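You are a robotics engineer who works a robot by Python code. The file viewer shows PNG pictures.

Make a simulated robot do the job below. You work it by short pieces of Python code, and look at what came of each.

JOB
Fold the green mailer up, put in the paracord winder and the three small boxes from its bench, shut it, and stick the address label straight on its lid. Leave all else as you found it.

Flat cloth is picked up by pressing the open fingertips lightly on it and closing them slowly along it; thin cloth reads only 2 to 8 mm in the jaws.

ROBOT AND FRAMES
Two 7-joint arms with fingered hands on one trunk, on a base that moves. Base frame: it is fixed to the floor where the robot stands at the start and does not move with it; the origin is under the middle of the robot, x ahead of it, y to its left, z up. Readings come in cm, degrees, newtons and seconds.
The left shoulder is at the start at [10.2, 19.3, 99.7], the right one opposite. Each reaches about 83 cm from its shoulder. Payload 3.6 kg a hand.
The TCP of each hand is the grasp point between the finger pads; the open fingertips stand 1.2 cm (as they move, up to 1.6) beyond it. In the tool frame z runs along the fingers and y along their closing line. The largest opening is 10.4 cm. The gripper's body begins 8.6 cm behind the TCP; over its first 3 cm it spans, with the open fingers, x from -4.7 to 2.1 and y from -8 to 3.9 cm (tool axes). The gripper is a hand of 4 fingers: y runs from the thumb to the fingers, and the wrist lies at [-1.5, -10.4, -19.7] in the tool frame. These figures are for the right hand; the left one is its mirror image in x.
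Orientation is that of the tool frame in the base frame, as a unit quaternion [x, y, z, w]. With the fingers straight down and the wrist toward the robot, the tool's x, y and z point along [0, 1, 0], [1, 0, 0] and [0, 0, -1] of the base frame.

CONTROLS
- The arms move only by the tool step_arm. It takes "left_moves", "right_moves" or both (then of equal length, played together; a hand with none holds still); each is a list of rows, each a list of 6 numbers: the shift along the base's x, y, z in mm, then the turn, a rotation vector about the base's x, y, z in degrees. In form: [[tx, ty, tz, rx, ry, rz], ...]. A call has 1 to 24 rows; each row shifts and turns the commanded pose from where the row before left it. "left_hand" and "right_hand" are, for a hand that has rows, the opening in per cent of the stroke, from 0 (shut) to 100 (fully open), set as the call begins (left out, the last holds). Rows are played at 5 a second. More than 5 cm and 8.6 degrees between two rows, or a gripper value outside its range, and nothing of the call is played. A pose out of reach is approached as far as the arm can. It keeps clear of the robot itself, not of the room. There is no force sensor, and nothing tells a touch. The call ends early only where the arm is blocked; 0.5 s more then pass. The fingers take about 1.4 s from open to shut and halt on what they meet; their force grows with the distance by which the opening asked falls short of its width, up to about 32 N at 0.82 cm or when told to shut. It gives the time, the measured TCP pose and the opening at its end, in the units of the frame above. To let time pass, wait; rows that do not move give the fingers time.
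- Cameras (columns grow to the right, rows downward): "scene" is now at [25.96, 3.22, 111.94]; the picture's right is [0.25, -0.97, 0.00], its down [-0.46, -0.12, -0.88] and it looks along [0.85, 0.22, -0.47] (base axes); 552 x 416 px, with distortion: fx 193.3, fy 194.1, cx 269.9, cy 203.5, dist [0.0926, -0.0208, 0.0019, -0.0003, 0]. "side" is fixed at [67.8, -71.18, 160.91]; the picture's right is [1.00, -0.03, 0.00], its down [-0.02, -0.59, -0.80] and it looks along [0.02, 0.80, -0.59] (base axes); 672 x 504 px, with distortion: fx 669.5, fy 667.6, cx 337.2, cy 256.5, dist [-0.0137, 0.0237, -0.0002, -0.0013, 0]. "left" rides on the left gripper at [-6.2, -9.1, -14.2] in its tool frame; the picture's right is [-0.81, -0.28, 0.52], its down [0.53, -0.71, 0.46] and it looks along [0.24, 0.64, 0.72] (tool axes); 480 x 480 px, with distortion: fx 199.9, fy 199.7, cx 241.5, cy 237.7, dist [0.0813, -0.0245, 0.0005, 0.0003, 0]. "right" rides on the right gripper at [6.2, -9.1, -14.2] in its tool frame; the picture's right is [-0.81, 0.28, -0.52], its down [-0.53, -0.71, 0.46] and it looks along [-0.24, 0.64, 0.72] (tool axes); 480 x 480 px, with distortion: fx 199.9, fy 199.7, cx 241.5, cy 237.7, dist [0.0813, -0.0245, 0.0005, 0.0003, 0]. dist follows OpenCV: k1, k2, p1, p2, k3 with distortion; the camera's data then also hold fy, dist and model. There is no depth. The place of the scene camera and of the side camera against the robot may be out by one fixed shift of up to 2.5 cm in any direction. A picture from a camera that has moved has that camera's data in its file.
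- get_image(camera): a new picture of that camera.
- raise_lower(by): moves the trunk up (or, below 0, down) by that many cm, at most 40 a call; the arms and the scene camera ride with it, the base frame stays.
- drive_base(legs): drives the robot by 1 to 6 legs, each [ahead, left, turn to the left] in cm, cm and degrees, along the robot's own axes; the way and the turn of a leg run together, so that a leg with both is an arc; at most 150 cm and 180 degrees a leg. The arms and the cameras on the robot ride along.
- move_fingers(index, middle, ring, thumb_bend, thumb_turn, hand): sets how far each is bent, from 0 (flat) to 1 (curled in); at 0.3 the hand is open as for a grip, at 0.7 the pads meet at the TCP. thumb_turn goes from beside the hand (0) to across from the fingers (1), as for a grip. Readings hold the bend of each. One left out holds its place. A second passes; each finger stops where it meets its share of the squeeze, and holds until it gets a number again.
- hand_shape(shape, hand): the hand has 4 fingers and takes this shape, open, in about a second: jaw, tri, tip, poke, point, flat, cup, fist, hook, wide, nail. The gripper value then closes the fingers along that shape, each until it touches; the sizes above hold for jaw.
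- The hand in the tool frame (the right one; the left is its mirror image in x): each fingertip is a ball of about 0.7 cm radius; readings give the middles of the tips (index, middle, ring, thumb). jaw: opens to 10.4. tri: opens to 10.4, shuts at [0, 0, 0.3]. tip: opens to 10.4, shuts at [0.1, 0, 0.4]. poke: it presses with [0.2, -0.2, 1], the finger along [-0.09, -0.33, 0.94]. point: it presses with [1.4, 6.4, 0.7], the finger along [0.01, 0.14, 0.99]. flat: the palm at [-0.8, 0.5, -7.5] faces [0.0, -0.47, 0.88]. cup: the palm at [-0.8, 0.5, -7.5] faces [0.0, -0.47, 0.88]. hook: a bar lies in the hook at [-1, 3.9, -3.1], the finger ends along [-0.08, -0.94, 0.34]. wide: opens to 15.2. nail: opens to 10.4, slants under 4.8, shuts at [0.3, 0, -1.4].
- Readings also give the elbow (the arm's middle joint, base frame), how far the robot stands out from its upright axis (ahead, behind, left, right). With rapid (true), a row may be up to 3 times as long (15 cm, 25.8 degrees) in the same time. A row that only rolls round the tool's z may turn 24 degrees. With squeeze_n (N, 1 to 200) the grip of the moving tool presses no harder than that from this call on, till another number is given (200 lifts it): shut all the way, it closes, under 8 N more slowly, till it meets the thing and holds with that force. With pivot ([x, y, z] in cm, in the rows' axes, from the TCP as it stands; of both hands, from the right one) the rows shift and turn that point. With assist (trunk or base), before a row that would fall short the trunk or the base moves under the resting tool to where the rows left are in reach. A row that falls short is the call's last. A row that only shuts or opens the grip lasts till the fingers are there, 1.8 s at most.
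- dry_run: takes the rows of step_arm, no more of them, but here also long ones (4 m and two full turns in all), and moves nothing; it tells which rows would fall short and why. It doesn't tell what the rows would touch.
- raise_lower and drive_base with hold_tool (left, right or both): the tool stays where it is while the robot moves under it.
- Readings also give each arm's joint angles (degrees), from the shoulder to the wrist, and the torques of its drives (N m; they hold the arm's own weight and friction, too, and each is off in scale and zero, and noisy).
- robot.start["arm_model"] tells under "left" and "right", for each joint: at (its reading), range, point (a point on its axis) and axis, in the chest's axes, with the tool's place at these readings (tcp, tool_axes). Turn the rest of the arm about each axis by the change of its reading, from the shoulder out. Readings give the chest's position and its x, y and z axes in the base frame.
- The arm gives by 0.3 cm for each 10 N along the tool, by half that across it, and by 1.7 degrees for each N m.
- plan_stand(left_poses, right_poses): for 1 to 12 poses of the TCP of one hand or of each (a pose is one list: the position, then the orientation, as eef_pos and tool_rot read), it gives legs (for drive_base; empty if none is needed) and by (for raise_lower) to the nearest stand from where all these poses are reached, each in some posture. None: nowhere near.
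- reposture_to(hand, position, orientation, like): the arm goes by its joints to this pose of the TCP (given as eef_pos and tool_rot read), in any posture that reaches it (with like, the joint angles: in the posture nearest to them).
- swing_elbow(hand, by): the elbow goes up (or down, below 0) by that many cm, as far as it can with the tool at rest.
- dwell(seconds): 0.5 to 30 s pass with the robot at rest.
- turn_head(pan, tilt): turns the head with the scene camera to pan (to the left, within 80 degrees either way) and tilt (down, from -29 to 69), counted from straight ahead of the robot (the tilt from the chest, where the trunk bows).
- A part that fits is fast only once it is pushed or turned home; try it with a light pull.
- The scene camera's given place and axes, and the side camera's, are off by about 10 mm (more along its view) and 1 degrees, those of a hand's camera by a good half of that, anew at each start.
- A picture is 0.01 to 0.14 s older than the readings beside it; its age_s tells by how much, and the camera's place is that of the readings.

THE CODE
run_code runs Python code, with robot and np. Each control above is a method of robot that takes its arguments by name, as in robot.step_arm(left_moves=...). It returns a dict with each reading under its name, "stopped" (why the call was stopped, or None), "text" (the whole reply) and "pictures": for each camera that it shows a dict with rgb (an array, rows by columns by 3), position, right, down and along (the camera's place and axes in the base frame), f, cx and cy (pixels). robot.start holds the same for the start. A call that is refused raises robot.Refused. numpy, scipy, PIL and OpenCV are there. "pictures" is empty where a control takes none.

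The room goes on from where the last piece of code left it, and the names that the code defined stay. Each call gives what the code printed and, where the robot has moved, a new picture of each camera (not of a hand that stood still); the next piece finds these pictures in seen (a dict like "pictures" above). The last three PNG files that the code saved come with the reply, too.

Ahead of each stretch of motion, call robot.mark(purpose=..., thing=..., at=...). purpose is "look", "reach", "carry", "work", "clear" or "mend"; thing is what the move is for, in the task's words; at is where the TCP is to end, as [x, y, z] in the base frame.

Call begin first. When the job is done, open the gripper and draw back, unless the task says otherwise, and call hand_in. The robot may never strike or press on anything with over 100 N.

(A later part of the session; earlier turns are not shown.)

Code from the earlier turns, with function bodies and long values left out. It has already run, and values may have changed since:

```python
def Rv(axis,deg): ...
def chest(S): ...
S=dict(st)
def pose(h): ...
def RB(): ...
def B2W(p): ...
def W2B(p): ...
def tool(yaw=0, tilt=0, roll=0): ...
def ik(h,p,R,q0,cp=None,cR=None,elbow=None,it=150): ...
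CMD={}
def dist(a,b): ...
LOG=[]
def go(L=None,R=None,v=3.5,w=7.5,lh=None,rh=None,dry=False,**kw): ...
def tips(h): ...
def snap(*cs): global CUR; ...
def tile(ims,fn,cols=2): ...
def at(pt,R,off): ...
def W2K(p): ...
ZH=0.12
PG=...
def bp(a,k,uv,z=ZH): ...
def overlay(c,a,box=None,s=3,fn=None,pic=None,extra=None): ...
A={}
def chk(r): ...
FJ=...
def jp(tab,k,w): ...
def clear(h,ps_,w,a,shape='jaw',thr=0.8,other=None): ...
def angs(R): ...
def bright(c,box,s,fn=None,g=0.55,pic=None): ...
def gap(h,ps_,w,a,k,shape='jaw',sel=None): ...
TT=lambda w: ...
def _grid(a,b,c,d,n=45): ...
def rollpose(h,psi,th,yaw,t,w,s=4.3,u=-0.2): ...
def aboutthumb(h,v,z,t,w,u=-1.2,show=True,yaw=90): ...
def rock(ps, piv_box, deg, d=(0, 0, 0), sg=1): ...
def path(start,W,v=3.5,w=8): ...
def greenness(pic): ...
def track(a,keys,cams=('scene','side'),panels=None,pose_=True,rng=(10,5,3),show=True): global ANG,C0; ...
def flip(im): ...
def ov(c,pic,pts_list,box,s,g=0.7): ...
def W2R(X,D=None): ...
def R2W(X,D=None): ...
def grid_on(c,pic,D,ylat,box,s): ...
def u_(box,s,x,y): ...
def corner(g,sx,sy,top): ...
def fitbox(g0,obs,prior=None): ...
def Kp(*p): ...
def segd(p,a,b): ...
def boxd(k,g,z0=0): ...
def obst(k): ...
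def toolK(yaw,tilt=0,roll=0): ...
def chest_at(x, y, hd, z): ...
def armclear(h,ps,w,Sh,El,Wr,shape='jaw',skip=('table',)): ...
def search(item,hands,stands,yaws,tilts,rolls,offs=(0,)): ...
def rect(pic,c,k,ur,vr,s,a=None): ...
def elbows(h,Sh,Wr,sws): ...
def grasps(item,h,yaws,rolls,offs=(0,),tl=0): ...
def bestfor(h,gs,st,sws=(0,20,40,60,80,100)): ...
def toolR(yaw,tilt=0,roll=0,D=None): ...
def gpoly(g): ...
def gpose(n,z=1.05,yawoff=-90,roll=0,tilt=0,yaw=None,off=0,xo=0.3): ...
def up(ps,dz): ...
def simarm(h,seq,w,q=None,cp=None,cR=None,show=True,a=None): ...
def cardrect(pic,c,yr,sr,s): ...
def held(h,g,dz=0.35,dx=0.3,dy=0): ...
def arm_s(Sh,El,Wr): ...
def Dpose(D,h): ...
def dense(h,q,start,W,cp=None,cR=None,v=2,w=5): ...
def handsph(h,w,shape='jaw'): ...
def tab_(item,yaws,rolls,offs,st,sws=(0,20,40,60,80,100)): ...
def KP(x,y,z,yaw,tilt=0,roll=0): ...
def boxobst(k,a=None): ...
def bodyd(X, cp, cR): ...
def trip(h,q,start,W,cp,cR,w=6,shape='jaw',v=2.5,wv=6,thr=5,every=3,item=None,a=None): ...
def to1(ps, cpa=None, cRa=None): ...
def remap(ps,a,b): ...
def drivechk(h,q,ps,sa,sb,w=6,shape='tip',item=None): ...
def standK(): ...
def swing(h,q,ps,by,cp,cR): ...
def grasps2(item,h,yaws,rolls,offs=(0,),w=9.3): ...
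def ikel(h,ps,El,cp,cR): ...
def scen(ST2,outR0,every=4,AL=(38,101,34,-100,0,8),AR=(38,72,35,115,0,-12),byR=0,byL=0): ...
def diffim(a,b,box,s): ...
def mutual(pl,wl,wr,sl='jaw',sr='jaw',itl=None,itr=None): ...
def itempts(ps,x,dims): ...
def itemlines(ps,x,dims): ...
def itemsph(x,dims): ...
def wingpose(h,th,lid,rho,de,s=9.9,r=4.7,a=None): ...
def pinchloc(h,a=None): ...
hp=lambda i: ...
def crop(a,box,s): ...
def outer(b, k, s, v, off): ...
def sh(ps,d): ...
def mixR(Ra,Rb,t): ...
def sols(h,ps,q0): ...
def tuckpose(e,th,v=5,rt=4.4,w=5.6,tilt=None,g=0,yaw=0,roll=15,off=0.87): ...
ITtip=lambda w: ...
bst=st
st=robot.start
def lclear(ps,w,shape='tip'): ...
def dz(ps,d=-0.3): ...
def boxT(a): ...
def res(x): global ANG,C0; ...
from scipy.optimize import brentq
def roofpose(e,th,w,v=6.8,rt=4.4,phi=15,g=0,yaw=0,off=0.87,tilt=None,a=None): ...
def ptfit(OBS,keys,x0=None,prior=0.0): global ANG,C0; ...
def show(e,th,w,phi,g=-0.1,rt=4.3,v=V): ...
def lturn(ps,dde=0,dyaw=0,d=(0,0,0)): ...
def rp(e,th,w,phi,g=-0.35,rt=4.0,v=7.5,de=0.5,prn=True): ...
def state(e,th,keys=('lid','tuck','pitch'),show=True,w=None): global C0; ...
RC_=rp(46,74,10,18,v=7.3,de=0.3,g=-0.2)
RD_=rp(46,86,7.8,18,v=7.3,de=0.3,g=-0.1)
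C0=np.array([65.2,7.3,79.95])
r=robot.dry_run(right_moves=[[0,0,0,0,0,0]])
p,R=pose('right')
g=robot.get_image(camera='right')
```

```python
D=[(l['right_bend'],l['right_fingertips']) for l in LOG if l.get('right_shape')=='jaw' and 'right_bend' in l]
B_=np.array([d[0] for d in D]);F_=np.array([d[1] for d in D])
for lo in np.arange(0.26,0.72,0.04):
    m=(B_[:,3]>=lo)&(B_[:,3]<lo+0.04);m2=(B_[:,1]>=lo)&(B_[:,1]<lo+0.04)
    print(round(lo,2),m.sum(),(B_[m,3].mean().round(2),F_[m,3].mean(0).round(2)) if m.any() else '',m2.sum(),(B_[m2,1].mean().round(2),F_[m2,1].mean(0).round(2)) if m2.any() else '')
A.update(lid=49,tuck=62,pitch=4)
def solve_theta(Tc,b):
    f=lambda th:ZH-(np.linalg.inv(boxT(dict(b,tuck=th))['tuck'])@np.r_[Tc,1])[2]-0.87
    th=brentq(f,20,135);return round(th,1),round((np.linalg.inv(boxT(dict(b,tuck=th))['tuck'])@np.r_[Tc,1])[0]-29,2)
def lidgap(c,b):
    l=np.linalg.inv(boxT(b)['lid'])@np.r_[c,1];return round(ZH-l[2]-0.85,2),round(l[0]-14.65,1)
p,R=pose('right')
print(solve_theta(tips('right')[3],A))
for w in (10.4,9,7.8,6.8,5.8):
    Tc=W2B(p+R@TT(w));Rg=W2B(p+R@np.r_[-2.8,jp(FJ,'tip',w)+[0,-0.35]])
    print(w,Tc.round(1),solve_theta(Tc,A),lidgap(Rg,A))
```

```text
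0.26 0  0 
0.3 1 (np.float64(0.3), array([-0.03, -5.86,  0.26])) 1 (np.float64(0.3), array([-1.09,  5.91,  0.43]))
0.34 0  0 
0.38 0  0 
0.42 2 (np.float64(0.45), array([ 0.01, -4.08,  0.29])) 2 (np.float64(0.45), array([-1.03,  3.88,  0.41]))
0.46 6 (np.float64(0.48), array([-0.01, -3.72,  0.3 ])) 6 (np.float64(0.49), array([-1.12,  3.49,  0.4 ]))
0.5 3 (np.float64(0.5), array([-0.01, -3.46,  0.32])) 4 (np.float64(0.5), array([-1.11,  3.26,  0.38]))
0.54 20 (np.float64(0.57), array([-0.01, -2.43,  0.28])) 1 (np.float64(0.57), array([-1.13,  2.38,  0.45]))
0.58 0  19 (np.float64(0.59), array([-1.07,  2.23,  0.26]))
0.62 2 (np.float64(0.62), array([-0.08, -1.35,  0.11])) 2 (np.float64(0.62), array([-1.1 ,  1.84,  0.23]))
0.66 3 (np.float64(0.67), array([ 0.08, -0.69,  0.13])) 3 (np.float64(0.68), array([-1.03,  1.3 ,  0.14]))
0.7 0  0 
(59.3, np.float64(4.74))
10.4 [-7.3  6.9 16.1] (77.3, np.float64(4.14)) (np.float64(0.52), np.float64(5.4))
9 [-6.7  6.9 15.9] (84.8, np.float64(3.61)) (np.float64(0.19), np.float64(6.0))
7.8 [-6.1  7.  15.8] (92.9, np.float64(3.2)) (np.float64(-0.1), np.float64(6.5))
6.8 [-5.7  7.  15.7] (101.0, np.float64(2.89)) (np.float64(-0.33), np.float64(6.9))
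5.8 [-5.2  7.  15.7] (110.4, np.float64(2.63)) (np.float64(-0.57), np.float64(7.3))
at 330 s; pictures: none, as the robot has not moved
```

```python
robot.mark(purpose='work',thing="green mailer's tuck flap",at=[float(x) for x in pose('right')[0]])
r=robot.move_fingers(index=0.36,middle=0.36,ring=0.36,hand='right');chk(r);print(S['right_bend'],S['right_fingertips'],S['right_shape'])
r=robot.move_fingers(thumb_bend=0.34,hand='right');chk(r);print(S['right_bend'],S['right_fingertips'],S['right_shape'])
C0=np.array([65.4,7.3,79.95]);ANG=3.5
state(45.5,78)
```

```text
[0.36, 0.36, 0.36, 0.0, 1.0] [[0.63, 5.2, 0.32], [-1.15, 5.08, 0.37], [-2.83, 5.12, 0.15], [0.44, -6.93, -0.51]] fingers
[0.36, 0.36, 0.36, 0.21, 0.96] [[0.63, 5.2, 0.32], [-1.15, 5.08, 0.37], [-2.7, 5.17, 0.02], [-1.3, -6.88, -0.51]] fingers
{'lid': 47.2, 'tuck': 71.7, 'pitch': 0.8} [65.25  7.19 79.95] 5.13 n 296 med 0.69 K [ 9.7 34.7  0. ]
e 46.8 K corners [[0.5, 24.7, 0.2], [4.4, 47.3, 0.2], [19.0, 44.8, 0.4], [15.1, 22.2, 0.4]]
left 0.02 [[-2.1, 10.7, 11.5], [-8.4, 11.5, 12.1], [-9.5, 11.3, 10.8], [-2.6, 9.4, 11.4]] dev [0.18 0.04 0.1 ]
right 10.69 [[4.0, 7.8, 13.7], [3.8, 6.2, 13.2], [3.9, 4.6, 13.0], [-7.7, 5.5, 16.4]] dev [-0.01 -0.    0.41]
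thumb on tuck [ 5.62  5.48 -1.11] pinch (np.float64(9.85), np.float64(4.55), np.float64(0.41))
L idxtip/wL:-0.4 thtip/wL:0.1 mid/wL:0.3 midtip/wL:0.3
R thtip/tuck:-0.4 thumb/tuck:-0.1 ringtip/lid:0.6 midtip/lid:0.8
at 332 s; pictures: scene, right, side, a.png, b.png
```

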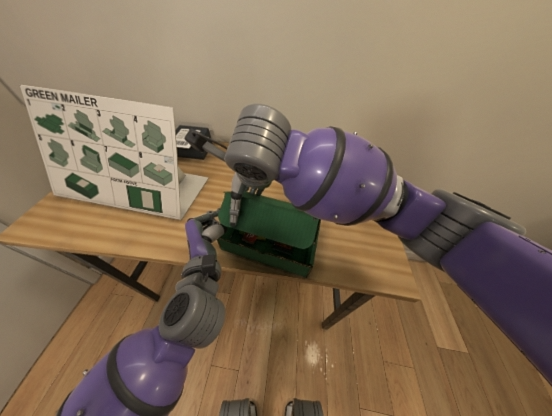

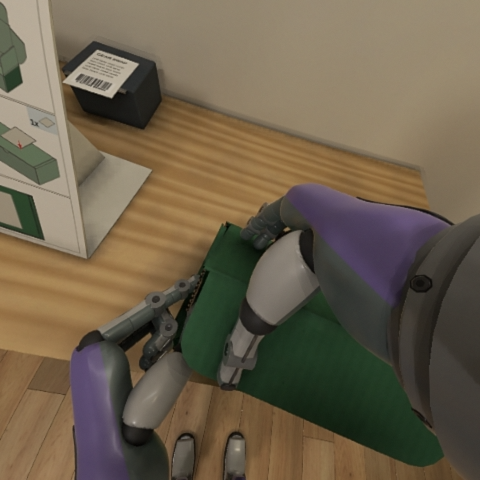

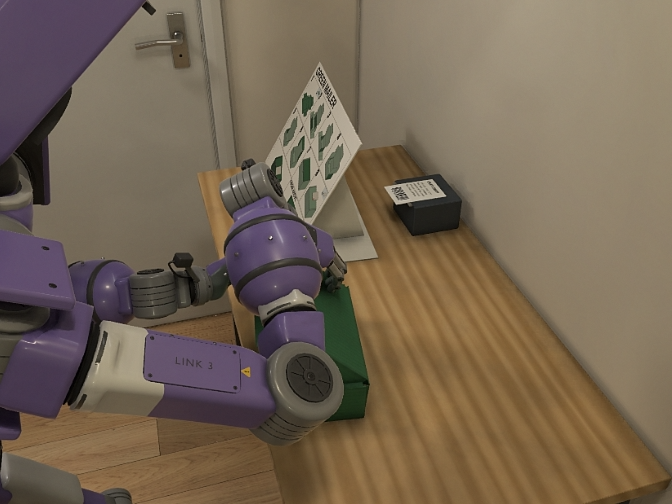

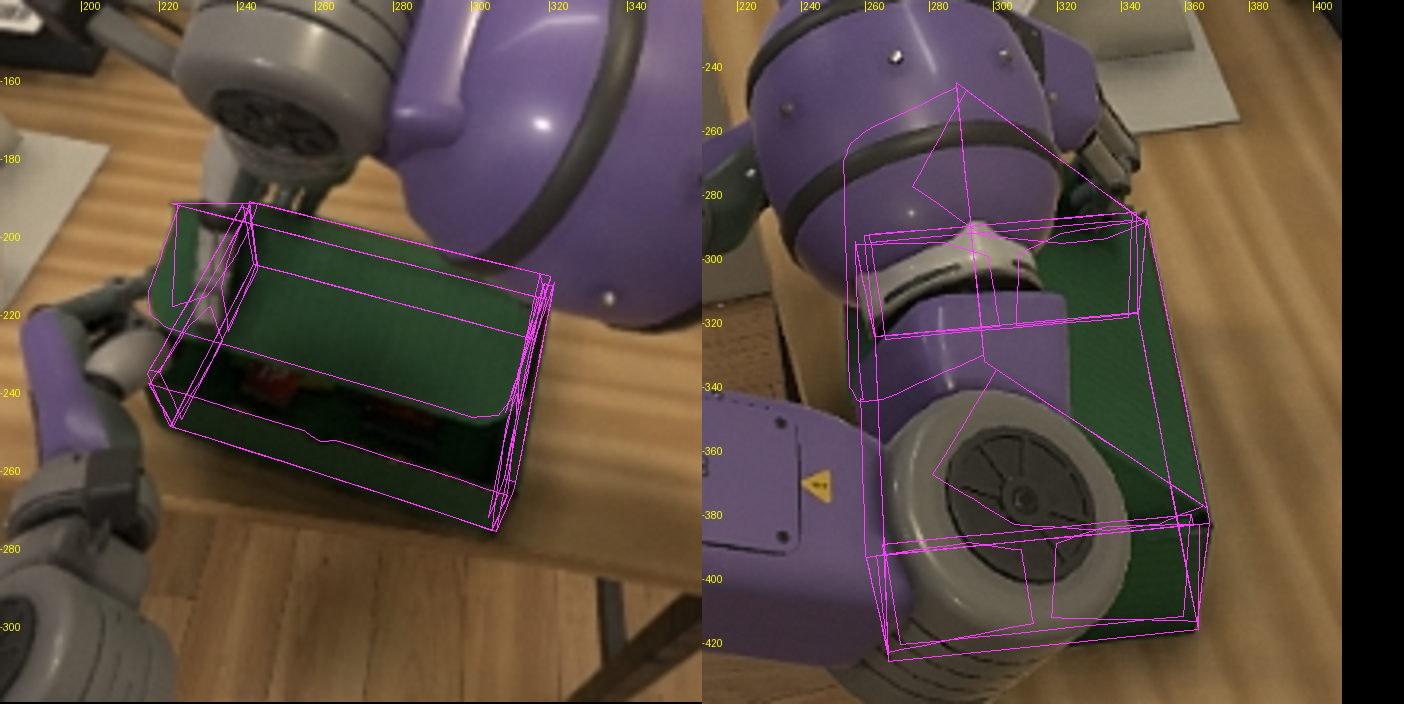

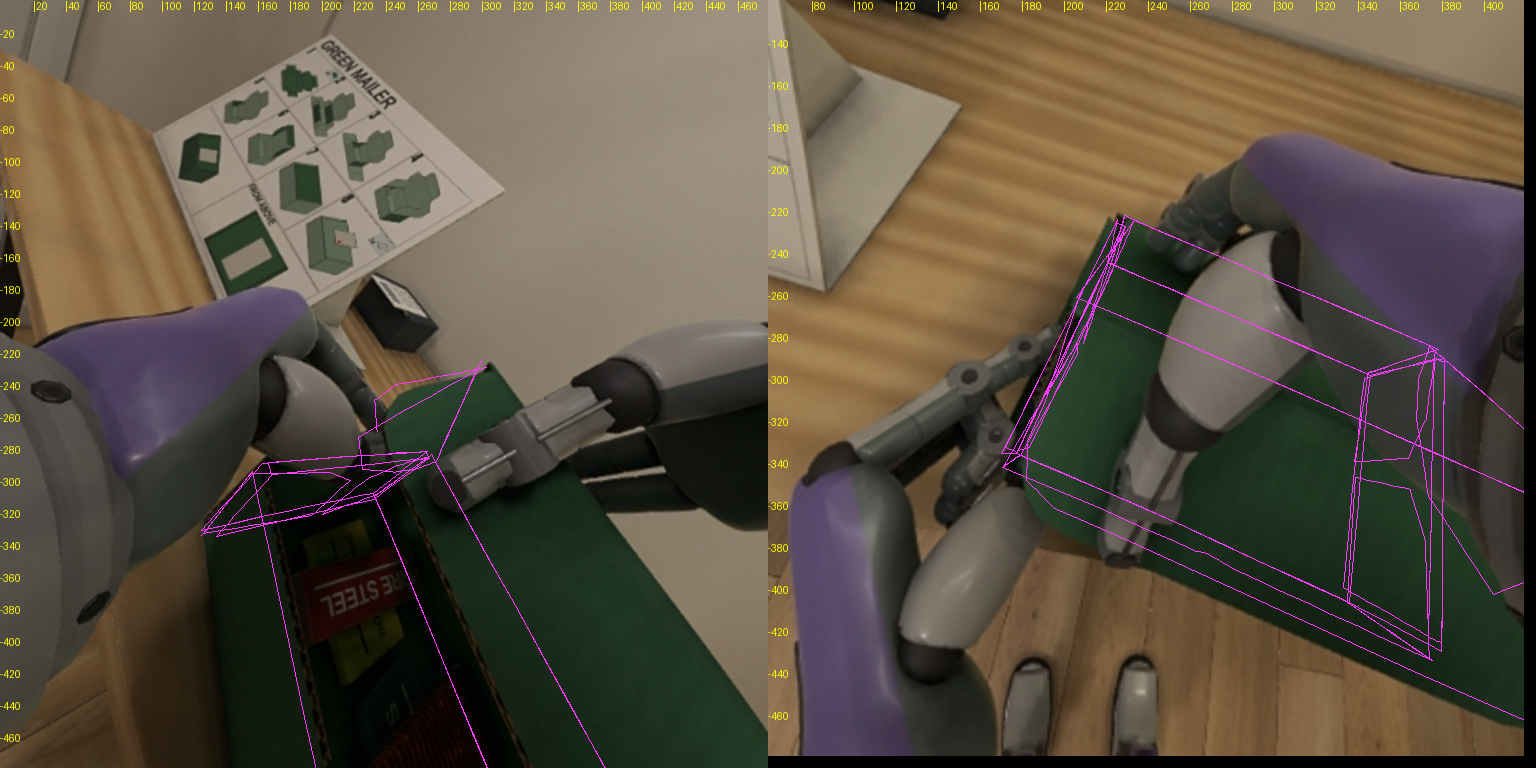

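```python
def nowtips(h):
    r=robot.dry_run(**{h+'_moves':[[0,0,0,0,0,0]]});k=[k for k in r if 'fingertips' in k][0];return (np.array(r[k])-CMD[h][0])@CMD[h][1]
print(nowtips('right').round(1))
snap()
tile([bright('left',(200,180,480,400),2.8,None,0.6),bright('right',(140,200,360,420),2.8,None,0.7)],'a.png',2)
```

```text
[[ 0.7  5.2  0. ]
 [-1.   5.1  0.1]
 [-2.6  5.2 -0.3]
 [-1.3 -6.9 -0.8]]
at 332 s; pictures: scene, side, a.png
```

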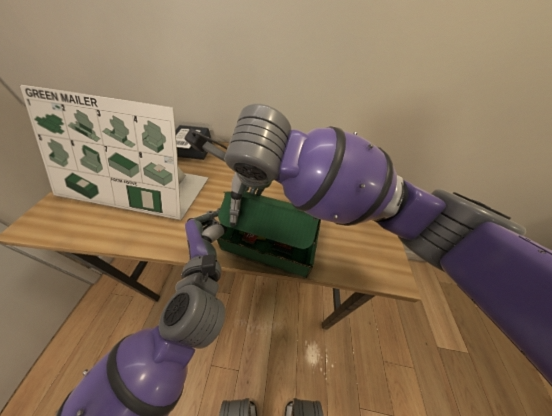

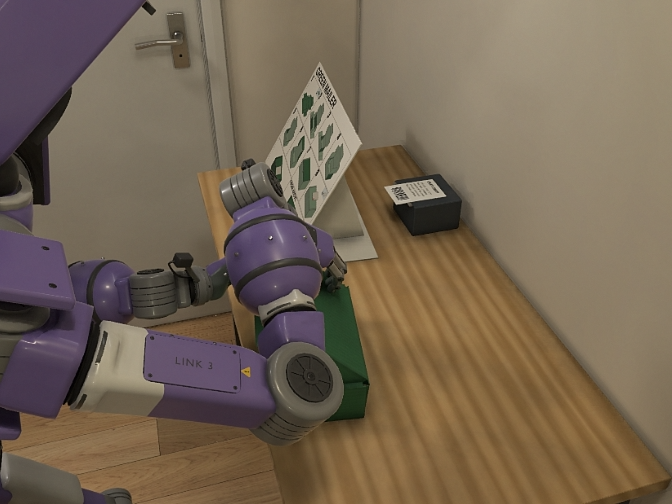

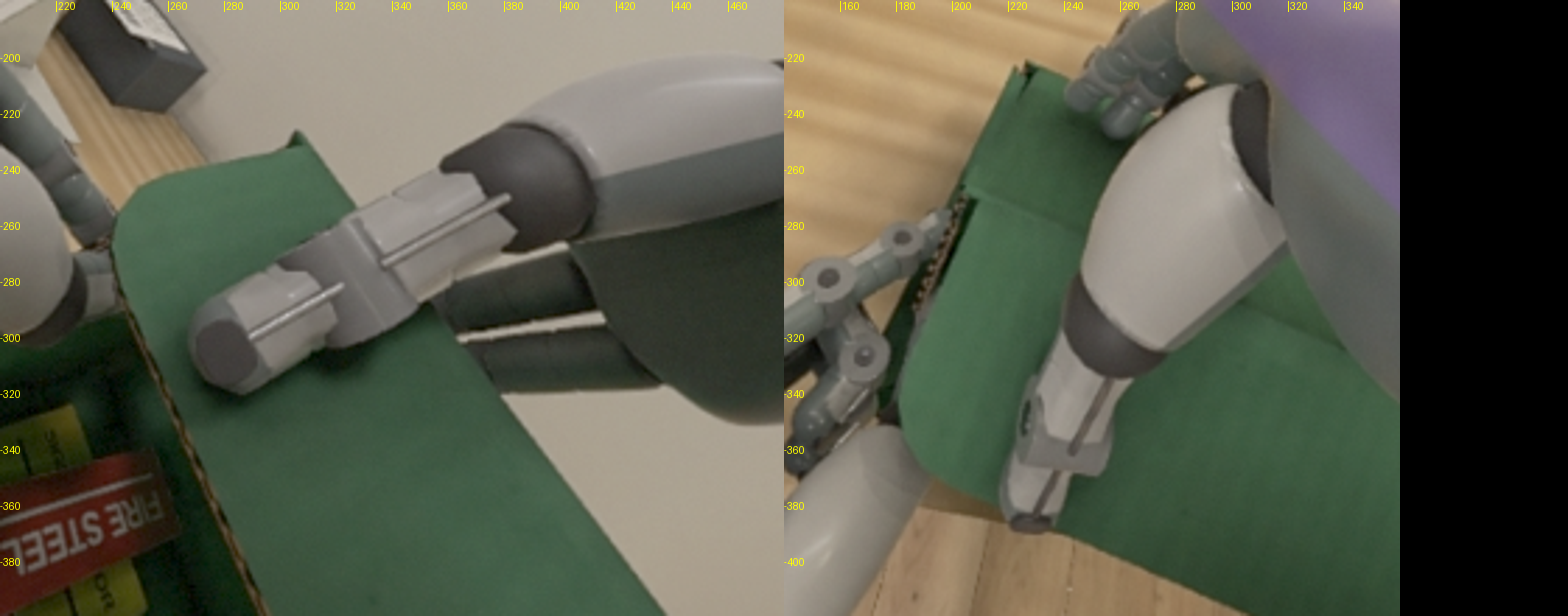

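```python
def rturn(ps,off,dt=0,d=(0,0,0)):
    # tilt up by dt about the box's v axis through the tool point off
    c=ps[0]+ps[1]@np.array(off);G=Rv(RB()@[0,1,0],-dt);R_=G@ps[1];return (c+RB()@np.array(d,float)-R_@np.array(off),R_)
RE=rturn(CMD['right'],S['right_fingertips'][3],9,(0.1,0,-0.15))
r=go(R=[RE],w=4.6,squeeze_n=200)
print(S['right_bend'],S['right_fingertips'],tips('right').round(1).tolist())
r=robot.move_fingers(thumb_bend=0.36,hand='right');chk(r);print(S['right_bend'],S['right_fingertips'],S['right_shape'])
state(46.5,82)
```

```text
[0.36, 0.36, 0.36, 0.21, 0.97] [[0.51, 5.13, 0.27], [-1.15, 5.08, 0.37], [-2.7, 5.17, 0.02], [-1.3, -6.88, -0.51]] [[4.4, 7.6, 15.4], [4.3, 6.1, 14.8], [4.5, 4.5, 14.7], [-7.5, 5.4, 16.3]]
[0.36, 0.36, 0.36, 0.38, 1.0] [[0.51, 5.13, 0.27], [-1.15, 5.08, 0.37], [-2.7, 5.17, 0.02], [-0.48, -5.93, 0.05]] fingers
{'lid': 45.8, 'tuck': 77.0, 'pitch': -2.5} [64.78  7.38 79.95] 6.28 n 308 med 0.59 K [ 9.3 35.   0. ]
e 48.2 K corners [[0.3, 24.8, 0.2], [3.7, 47.5, 0.2], [18.3, 45.3, -0.5], [14.9, 22.6, -0.5]]
left 0.02 [[-1.4, 10.6, 11.5], [-7.8, 11.5, 12.1], [-8.8, 11.4, 10.8], [-1.9, 9.5, 11.6]] dev [0.1  0.15 0.08]
right 9.66 [[5.0, 7.4, 15.4], [4.9, 5.8, 14.8], [5.0, 4.2, 14.6], [-6.1, 6.3, 15.8]] dev [ 0.01 -0.02  0.3 ]
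thumb on tuck [ 5.55  6.33 -0.54] pinch (np.float64(10.04), np.float64(4.58), np.float64(0.37))
L idxtip/wL:-0.5 thtip/wL:0.1 mid/wL:0.5 midtip/wL:0.5
R thtip/tuck:-0.5 thumb/tuck:0.2
at 334 s; pictures: scene, right, side, a.png, b.png
```

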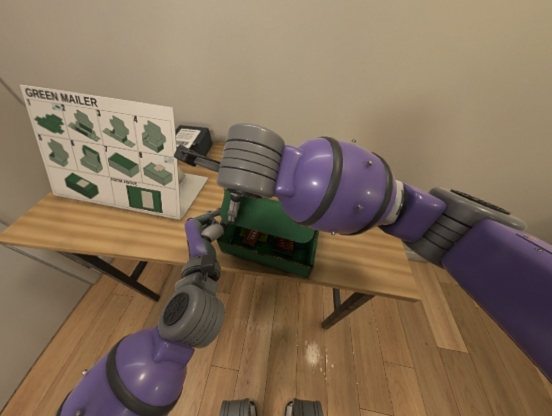

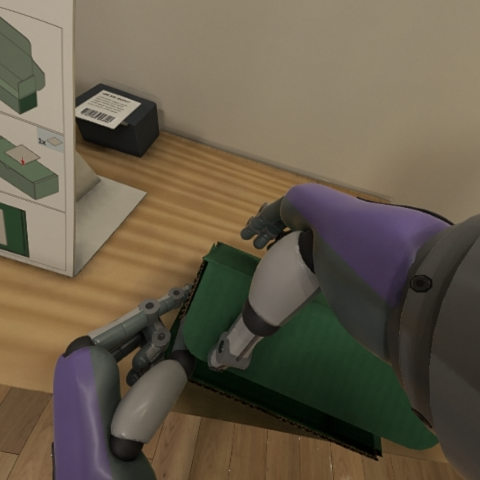

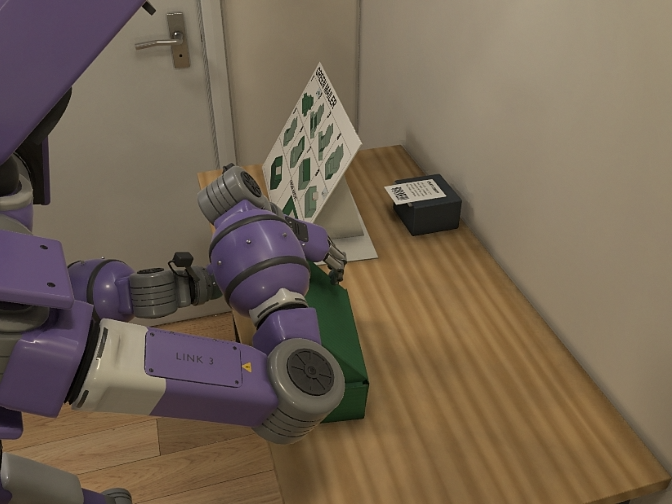

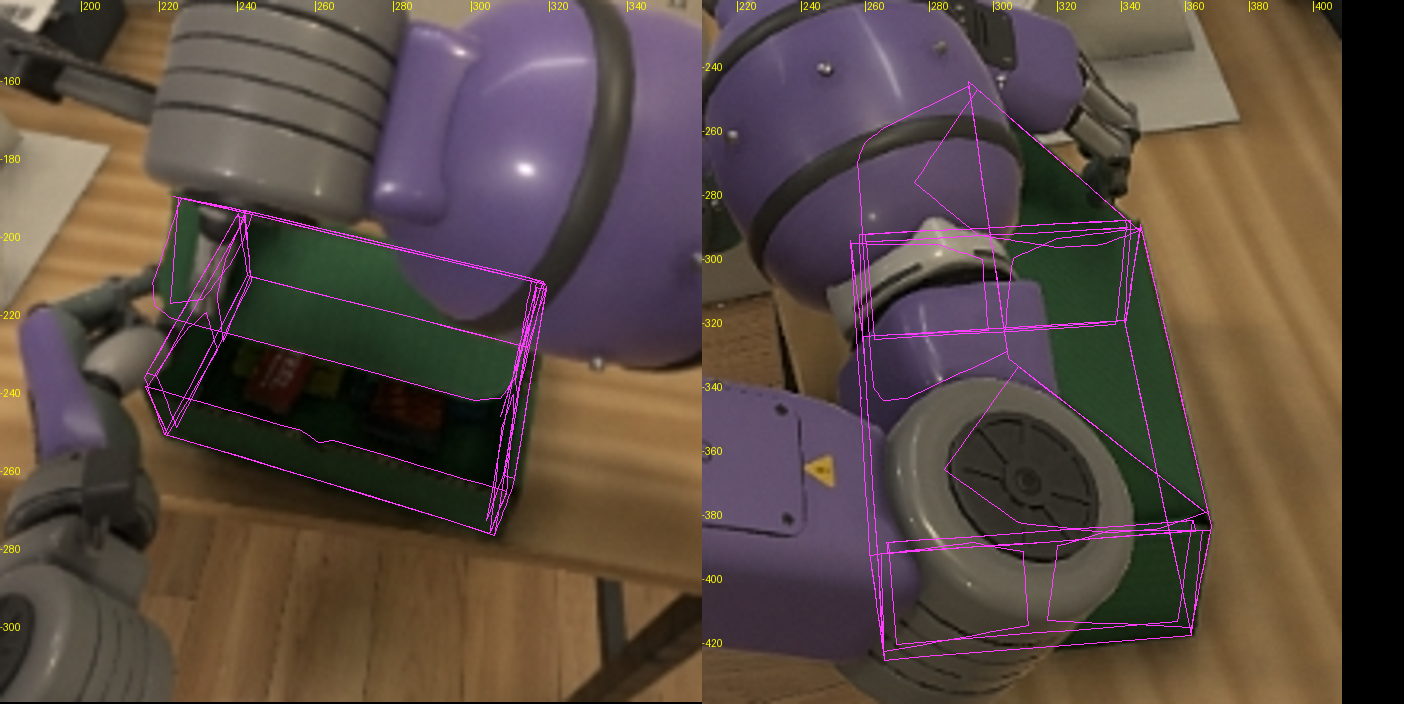

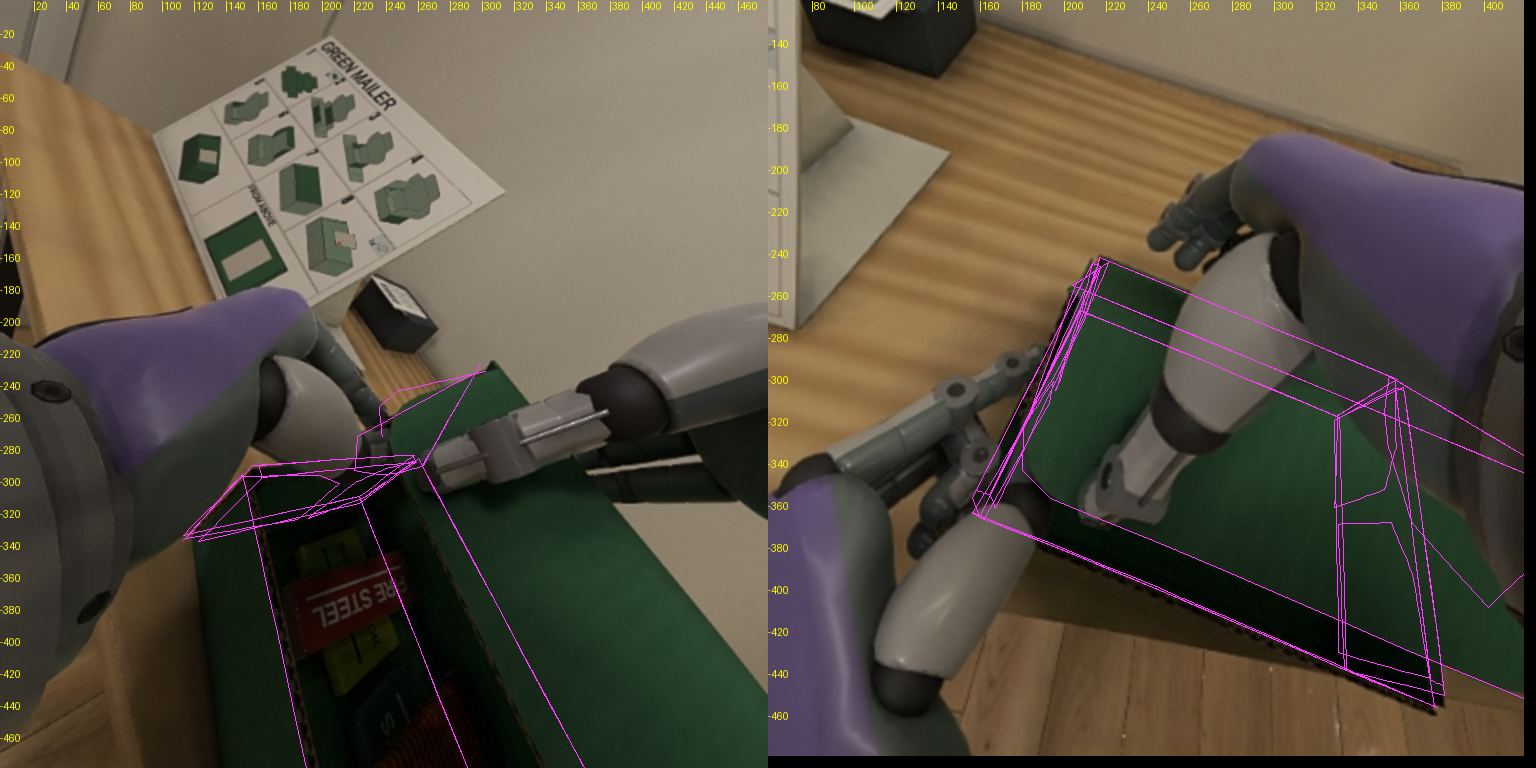

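```python
def state(e,th,keys=('lid','tuck'),show=True,cams=('scene','side','left','right')):
    global C0
    snap();C0=C0-RB()@[0,0.4,0];A.update(lid=180-A['B']-e,tuck=th,pitch=0.3 if 'pitch' in keys else 0)
    track(A,list(keys),list(cams),panels=['lid','tuck','oL','oR','base','B'])
    print('e %.1f'%(180-A['B']-A['lid']),'K corners',W2K(B2W(bp(A,'base',PG['base']))).round(1).tolist())
    if show:
        tile([overlay('scene',A,(180,140,360,320),3.9),overlay('side',A,(210,220,410,440),3.2)],'a.png',2)
        tile([overlay('left',A,None,1.6),overlay('right',A,(60,120,420,480),2.1)],'b.png',2)
    C0=C0+RB()@[0,0.4,0]
    for h in ('left','right'): print(h,S[h+'_width'],tips(h).round(1).tolist(),'dev',W2B(pose(h)[0])-W2B(CMD[h][0]))
    try: print('theta by thumb, r',solve_theta(tips('right')[3],A))
    except Exception: pass
    print('fingers over lid',[lidgap(c,A) for c in tips('right')[:3]],'pinch',pinchloc('left'))
    print('L',clear('left',pose('left'),S['left_width'],A,S['left_shape'] if S['left_shape']=='tip' else 'jaw',0.9))
C0=np.array([65.1,7.6,79.95]);ANG=6
state(47.5,78)
print(angs(CMD['right'][1]),S['right_joint angles'])
for th in (80,90,100,105): print(th,round(gap('left',pose('left'),0.3,bst(47.5,th),'tuck','tip'),1))
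```

```text
{'lid': 43.3, 'tuck': 81.7} [64.85  6.95 79.95] 6.46 n 329 med 0.81 K [ 9.3 34.6  0. ]
e 50.7 K corners [[0.3, 24.3, 0.2], [3.6, 47.1, 0.2], [18.3, 44.9, 0.2], [14.9, 22.2, 0.2]]
left 0.02 [[-1.4, 11.1, 11.5], [-7.8, 12.0, 12.1], [-8.8, 11.9, 10.8], [-1.9, 10.0, 11.6]] dev [0.11 0.15 0.08]
right 9.66 [[5.0, 7.8, 15.4], [4.9, 6.2, 14.8], [5.0, 4.7, 14.6], [-6.1, 6.8, 15.8]] dev [ 0.01 -0.02  0.3 ]
theta by thumb, r (87.9, np.float64(5.51))
fingers over lid [(np.float64(1.96), np.float64(8.1)), (np.float64(1.51), np.float64(7.7)), (np.float64(1.48), np.float64(7.5))] pinch (np.float64(9.32), np.float64(4.77), np.float64(-0.07))
L thtip/wL:-0.3 idxtip/wL:-0.0 thumb/wL:0.3 mid/wL:0.7 midtip/wL:0.7
[-0.9 -2.7 17.8] [86.3, 14.9, -69.7, 115.0, 28.4, -103.0, 101.7]
80 0.4
90 -0.1
100 -0.4
105 -0.5
at 335 s; pictures: a.png, b.png
```

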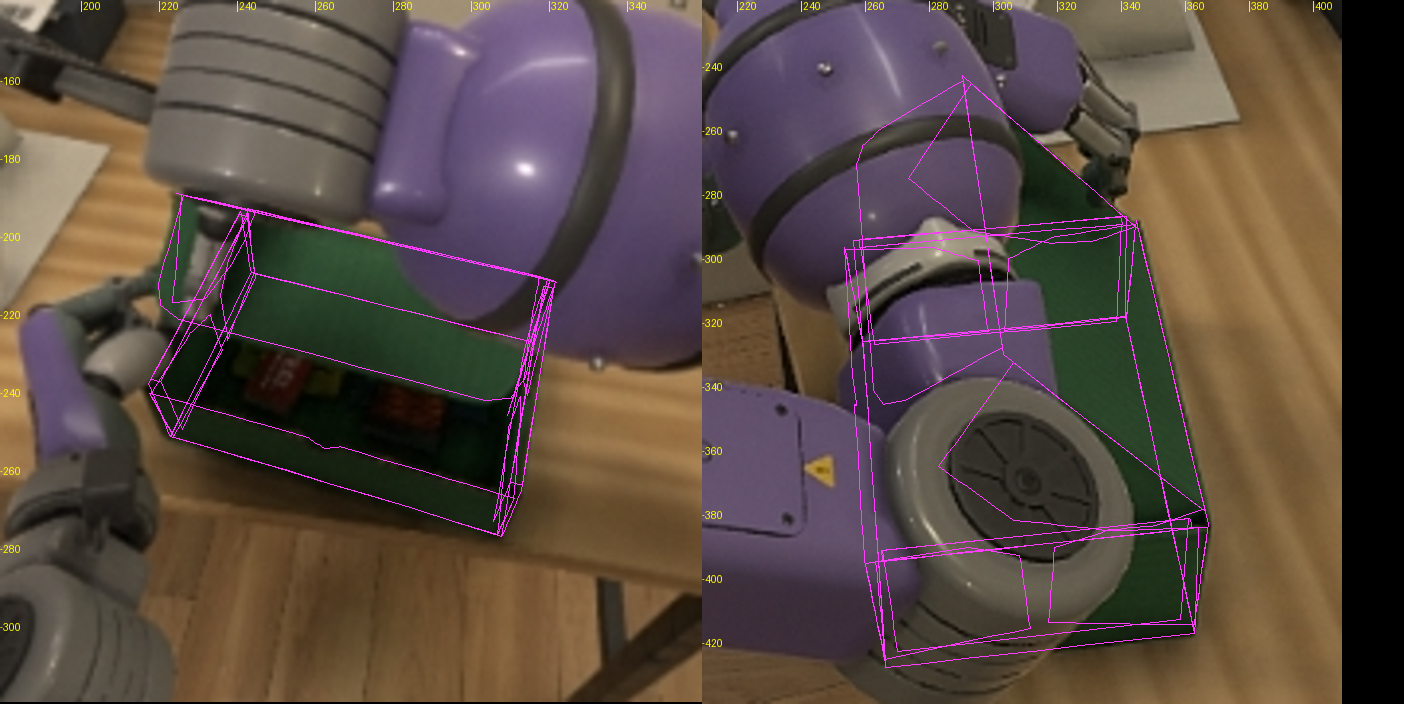

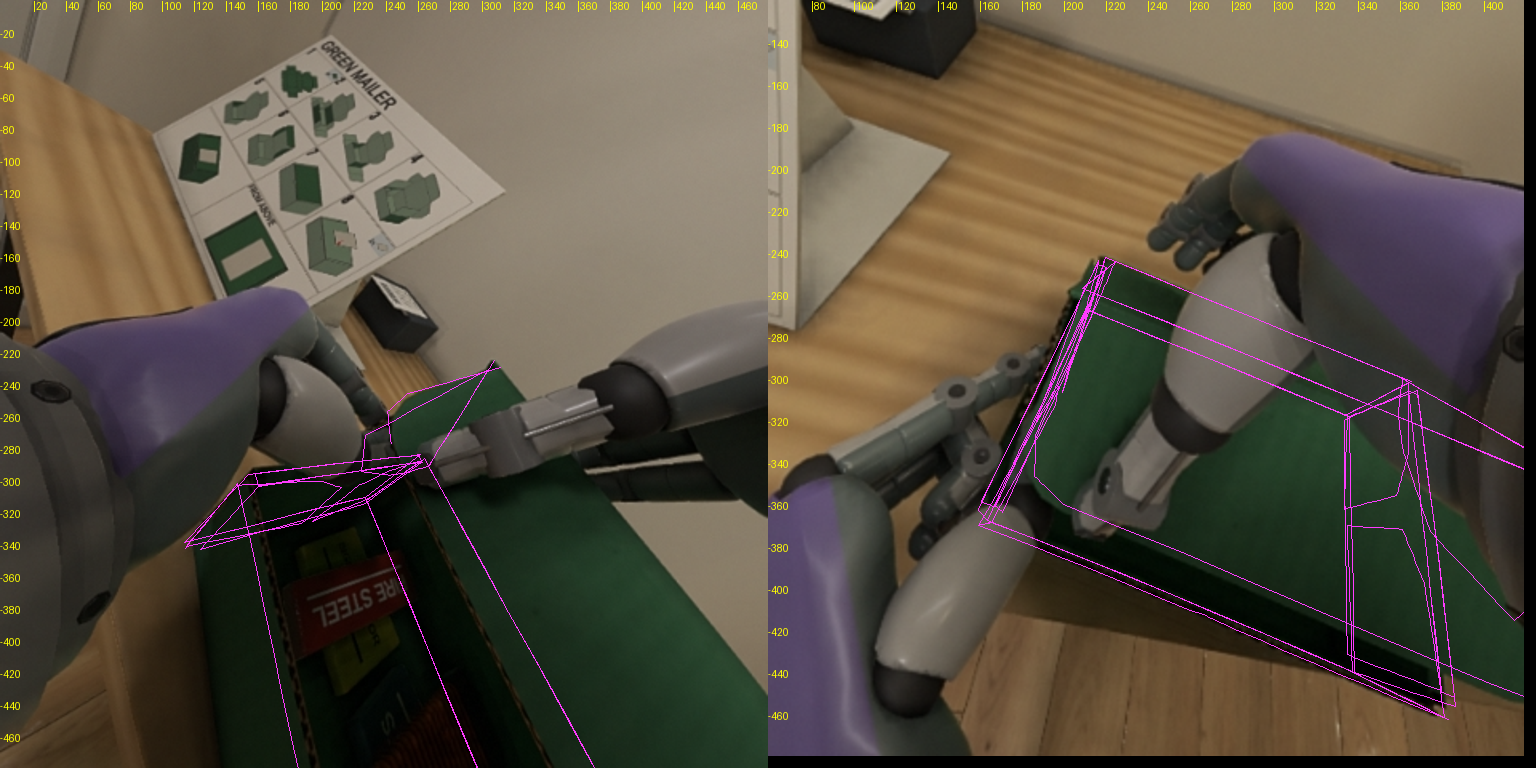

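```python
TTc=np.array([-0.48,-5.93,0.05])
def fy(b): return np.interp(b,[0.3,0.36,0.45,0.5,0.57,0.62,0.7],[5.91,5.1,3.88,3.26,2.38,1.75,0.7])
def ftips(b): return np.array([[0.58,fy(b),0.33],[-1.12,fy(b),0.38],[-2.75,fy(b)+0.08,0.03]])
def tpose(e,th,tilt,rt=4.3,v=7,phi=16,off=0.87,yaw=0):
    b=dict(bst(e,th,wl=89,wr=89),pitch=0);return at(outer(b,'tuck',29+rt,v,off),tool(yaw,tilt,0)@Rv([0,1,0],phi),TTc),b
def fgap(ps,b,bend): return [lidgap(W2B(ps[0]+ps[1]@t),b) for t in ftips(bend)]
# calibrate: where the model puts the thumb for the state just measured
A.update(lid=44.5);print(solve_theta(tips('right')[3],A))
for e,th,t in ((46.5,84,-3),(45,104,5),(19,104,31)):
    ps,b=tpose(e,th,t);print(e,th,W2B(ps[0]).round(1),[(bd,min(x[0] for x in fgap(ps,b,bd)),fgap(ps,b,bd)[2][1]) for bd in (0.5,0.55,0.6,0.65)])
```

```text
(86.6, np.float64(5.22))
46.5 84 [ 0.   7.4 15.7] [(0.5, np.float64(0.91), np.float64(8.5)), (0.55, np.float64(0.47), np.float64(9.0)), (0.6, np.float64(0.04), np.float64(9.4)), (0.65, np.float64(-0.4), np.float64(9.9))]
45 104 [ 0.7  7.4 15. ] [(0.5, np.float64(1.48), np.float64(7.7)), (0.55, np.float64(1.0), np.float64(8.1)), (0.6, np.float64(0.51), np.float64(8.5)), (0.65, np.float64(0.02), np.float64(9.0))]
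19 104 [-1.9  7.4 11. ] [(0.5, np.float64(1.48), np.float64(7.7)), (0.55, np.float64(1.0), np.float64(8.1)), (0.6, np.float64(0.51), np.float64(8.5)), (0.65, np.float64(0.02), np.float64(9.0))]
at 335 s; pictures: none, as the robot has not moved
```

```python
L2=sh(CMD['left'],(-0.25,0,-0.62));RF=dz(tpose(46.5,84,-3,rt=4.2,v=6.9)[0])
print(W2B(CMD['right'][0]),W2B(RF[0]),dist(CMD['right'],RF))
robot.mark(purpose='work',thing="green mailer's lid and tuck flap",at=[float(x) for x in RF[0]])
r=go(L=[L2],R=[RF],v=0.35,w=3)
r=robot.move_fingers(index=0.58,middle=0.58,ring=0.58,hand='right');chk(r);print(S['right_bend'],S['right_fingertips'])
state(46.5,82)
```

```text
[-0.18  7.23 15.43] [ 0.1   7.35 15.46] (np.float64(0.3002611559994246), np.float64(1.8569365098018975))
[0.56, 0.57, 0.57, 0.38, 1.0] [[0.56, 2.39, 0.44], [-1.02, 2.41, 0.43], [-2.79, 2.32, 0.01], [-0.23, -5.85, 0.07]]
{'lid': 46.3, 'tuck': 67.7} [64.9   6.99 79.95] 6.47 n 305 med 0.72 K [ 9.3 34.6  0. ]
e 47.7 K corners [[0.3, 24.3, 0.2], [3.7, 47.1, 0.2], [18.3, 44.9, 0.2], [15.0, 22.2, 0.2]]
left 0.02 [[-1.9, 11.1, 10.9], [-8.2, 12.0, 11.6], [-9.2, 11.8, 10.3], [-2.4, 9.9, 10.9]] dev [0.01 0.15 0.17]
right 6.75 [[2.5, 7.8, 15.5], [2.5, 6.3, 15.1], [2.4, 4.5, 15.0], [-5.7, 7.0, 16.1]] dev [ 0.1  -0.14  0.42]
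theta by thumb, r (84.8, np.float64(4.3))
fingers over lid [(np.float64(0.64), np.float64(9.6)), (np.float64(0.34), np.float64(9.3)), (np.float64(0.21), np.float64(9.3))] pinch (np.float64(9.4), np.float64(5.06), np.float64(-0.05))
L thtip/wL:-0.3 idxtip/wL:-0.0 thumb/wL:0.3 ring/sL:0.6 ring/oL:0.6 ringtip/sL:0.6 ring/iL:0.6 ringtip/oL:0.6 ringtip/iL:0.7 mid/wL:0.7 midtip/wL:0.8
at 337 s; pictures: scene, right, left, side, a.png, b.png
```

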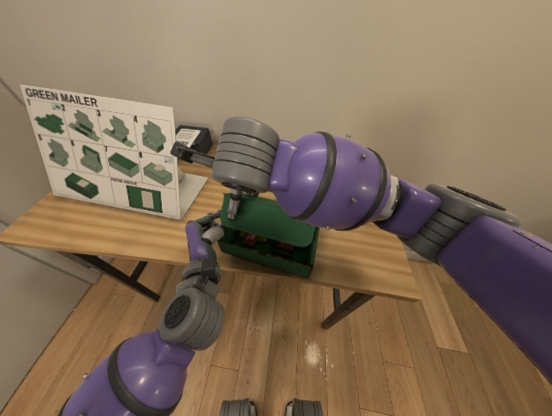

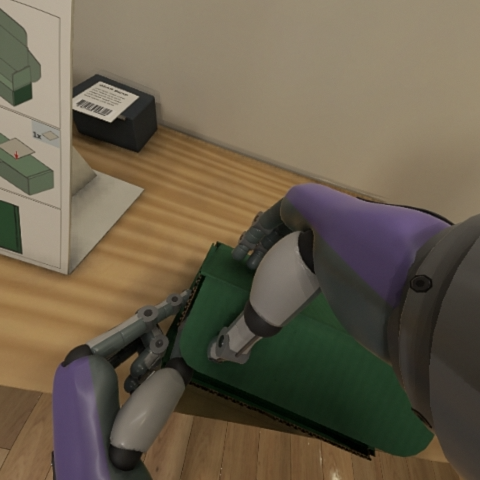

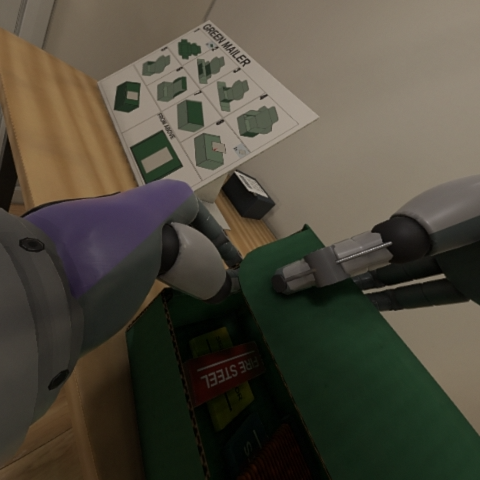

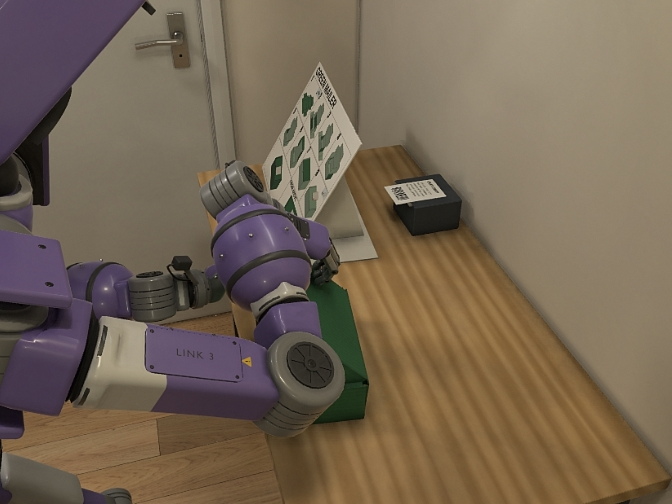

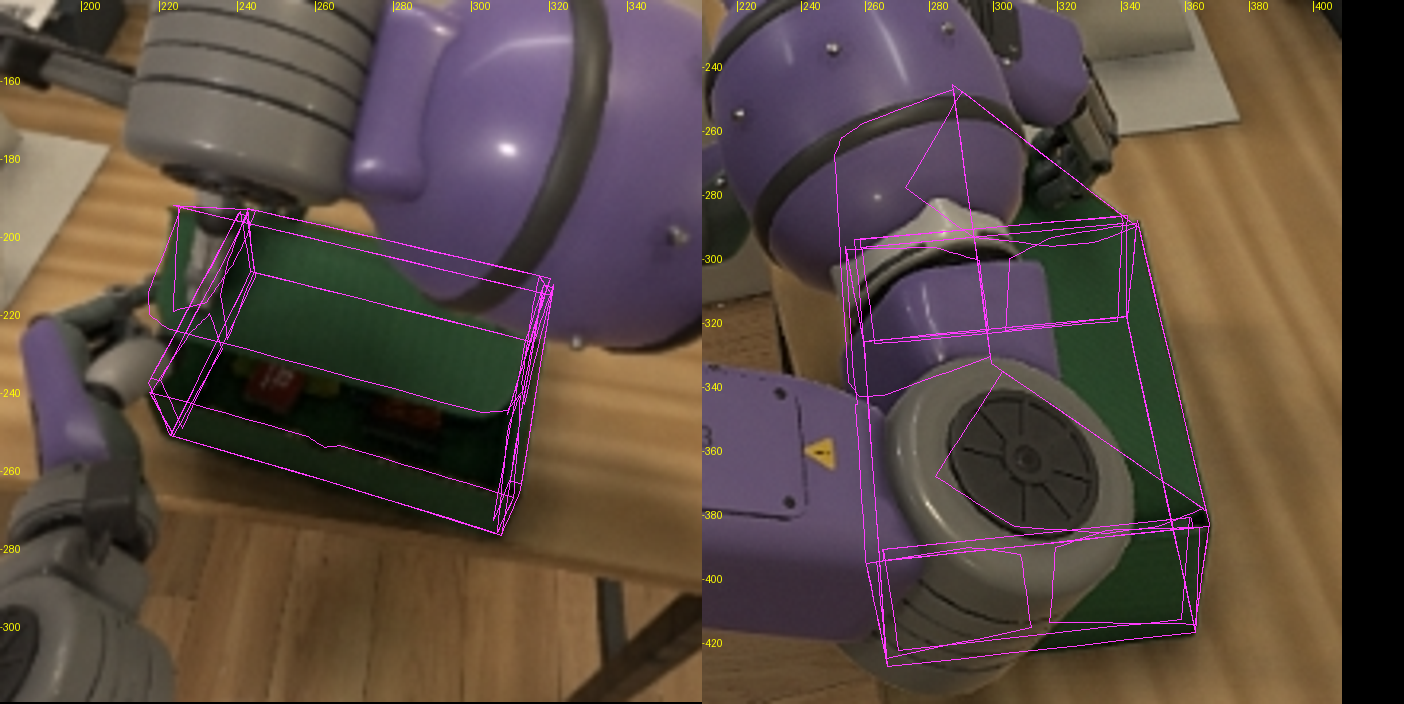

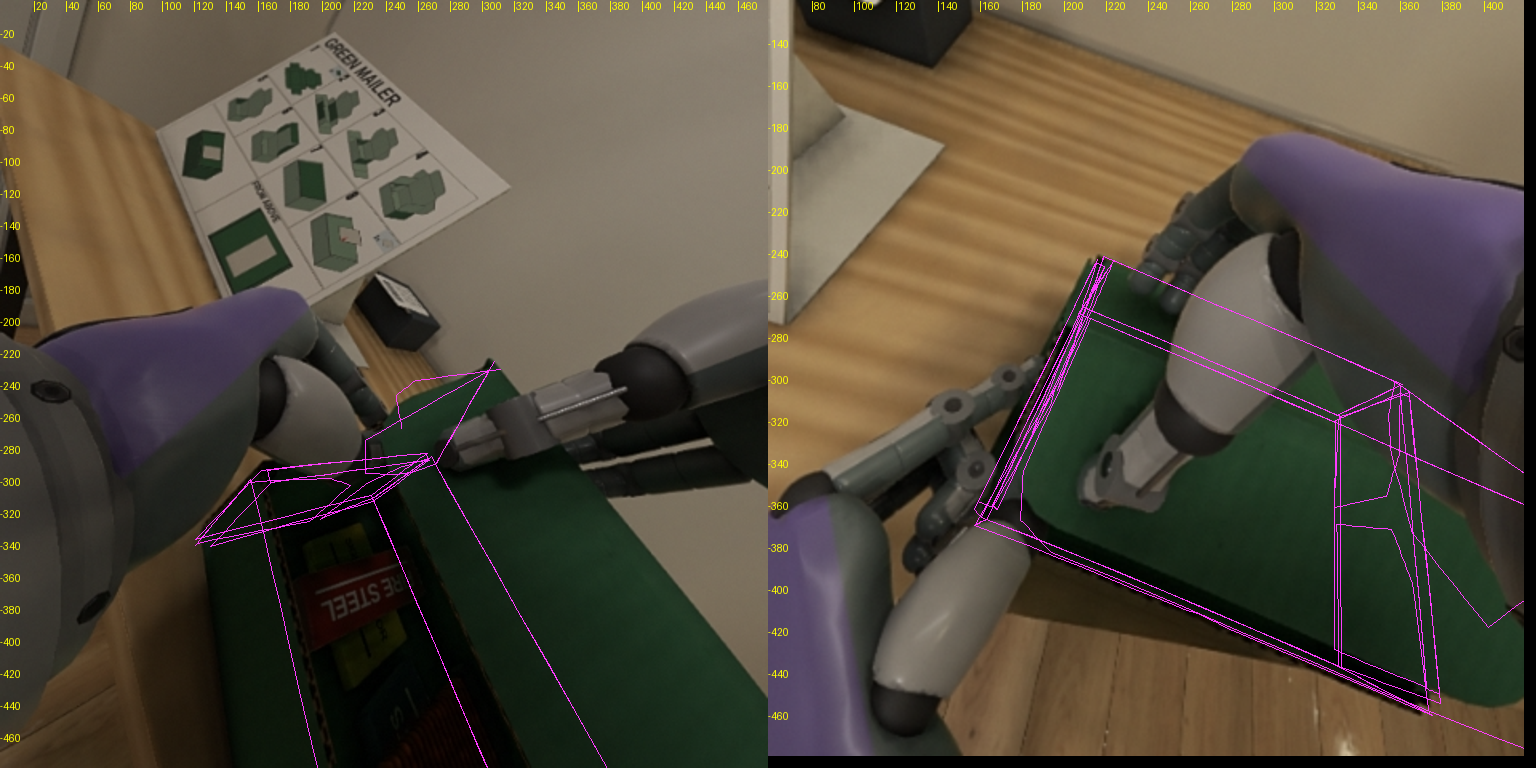

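```python
A.update(tuck=80);cp,cR=chest(S)
res=[]
for w in (6,8,10.4):
  for yaw in (-35,-25,-15,-8):
    for tilt in (-25,-12,0,12):
      for roll in (-30,-45,-60,-75):
        for v in (8.5,9.3,10):
          ps=at([8.75,v,5.5],tool(yaw,tilt,roll),ITtip(w));m=lclear(ps,w)
          sc=min(m['card']-3,m['strut']-3,m['foot']-1,m['table']-1,m['box'])
          if sc>0.6: res.append((round(sc,1),w,yaw,tilt,roll,v,m))
res.sort(key=lambda x:(x[5],-x[0]));print(len(res))
for x in res[:30]:
    ps=at([8.75,x[5],5.5],tool(*x[2:5]),ITtip(x[1]));q,e,El,Wr=ik('left',*ps,[40,35,-30,95,40,-70,50]);print(x,q.round().astype(int),round(e,1),round(dist(ps,CMD['left'])[1]))
```

```text
4
(0.7, 10.4, -8, -25, -30, 8.5, {'card': 4.4, 'strut': 9.9, 'foot': 15.1, 'table': 4.8, 'box': 0.7}) [ 72  21 -30  73  67 -94   5] 0.0 113
(0.8, 10.4, -8, -25, -30, 9.3, {'card': 4.0, 'strut': 9.2, 'foot': 14.5, 'table': 4.8, 'box': 0.8}) [ 72  22 -29  72  67 -95   4] 0.0 113
(0.8, 8, -15, -12, -30, 10, {'card': 4.3, 'strut': 9.0, 'foot': 13.5, 'table': 4.8, 'box': 0.8}) [ 66  25 -27  77  69 -85  -3] 0.0 109
(0.7, 10.4, -8, -25, -30, 10, {'card': 3.7, 'strut': 8.6, 'foot': 13.9, 'table': 4.8, 'box': 0.8}) [ 72  22 -29  71  68 -95   3] 0.0 113
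at 337 s; pictures: none, as the robot has not moved
```

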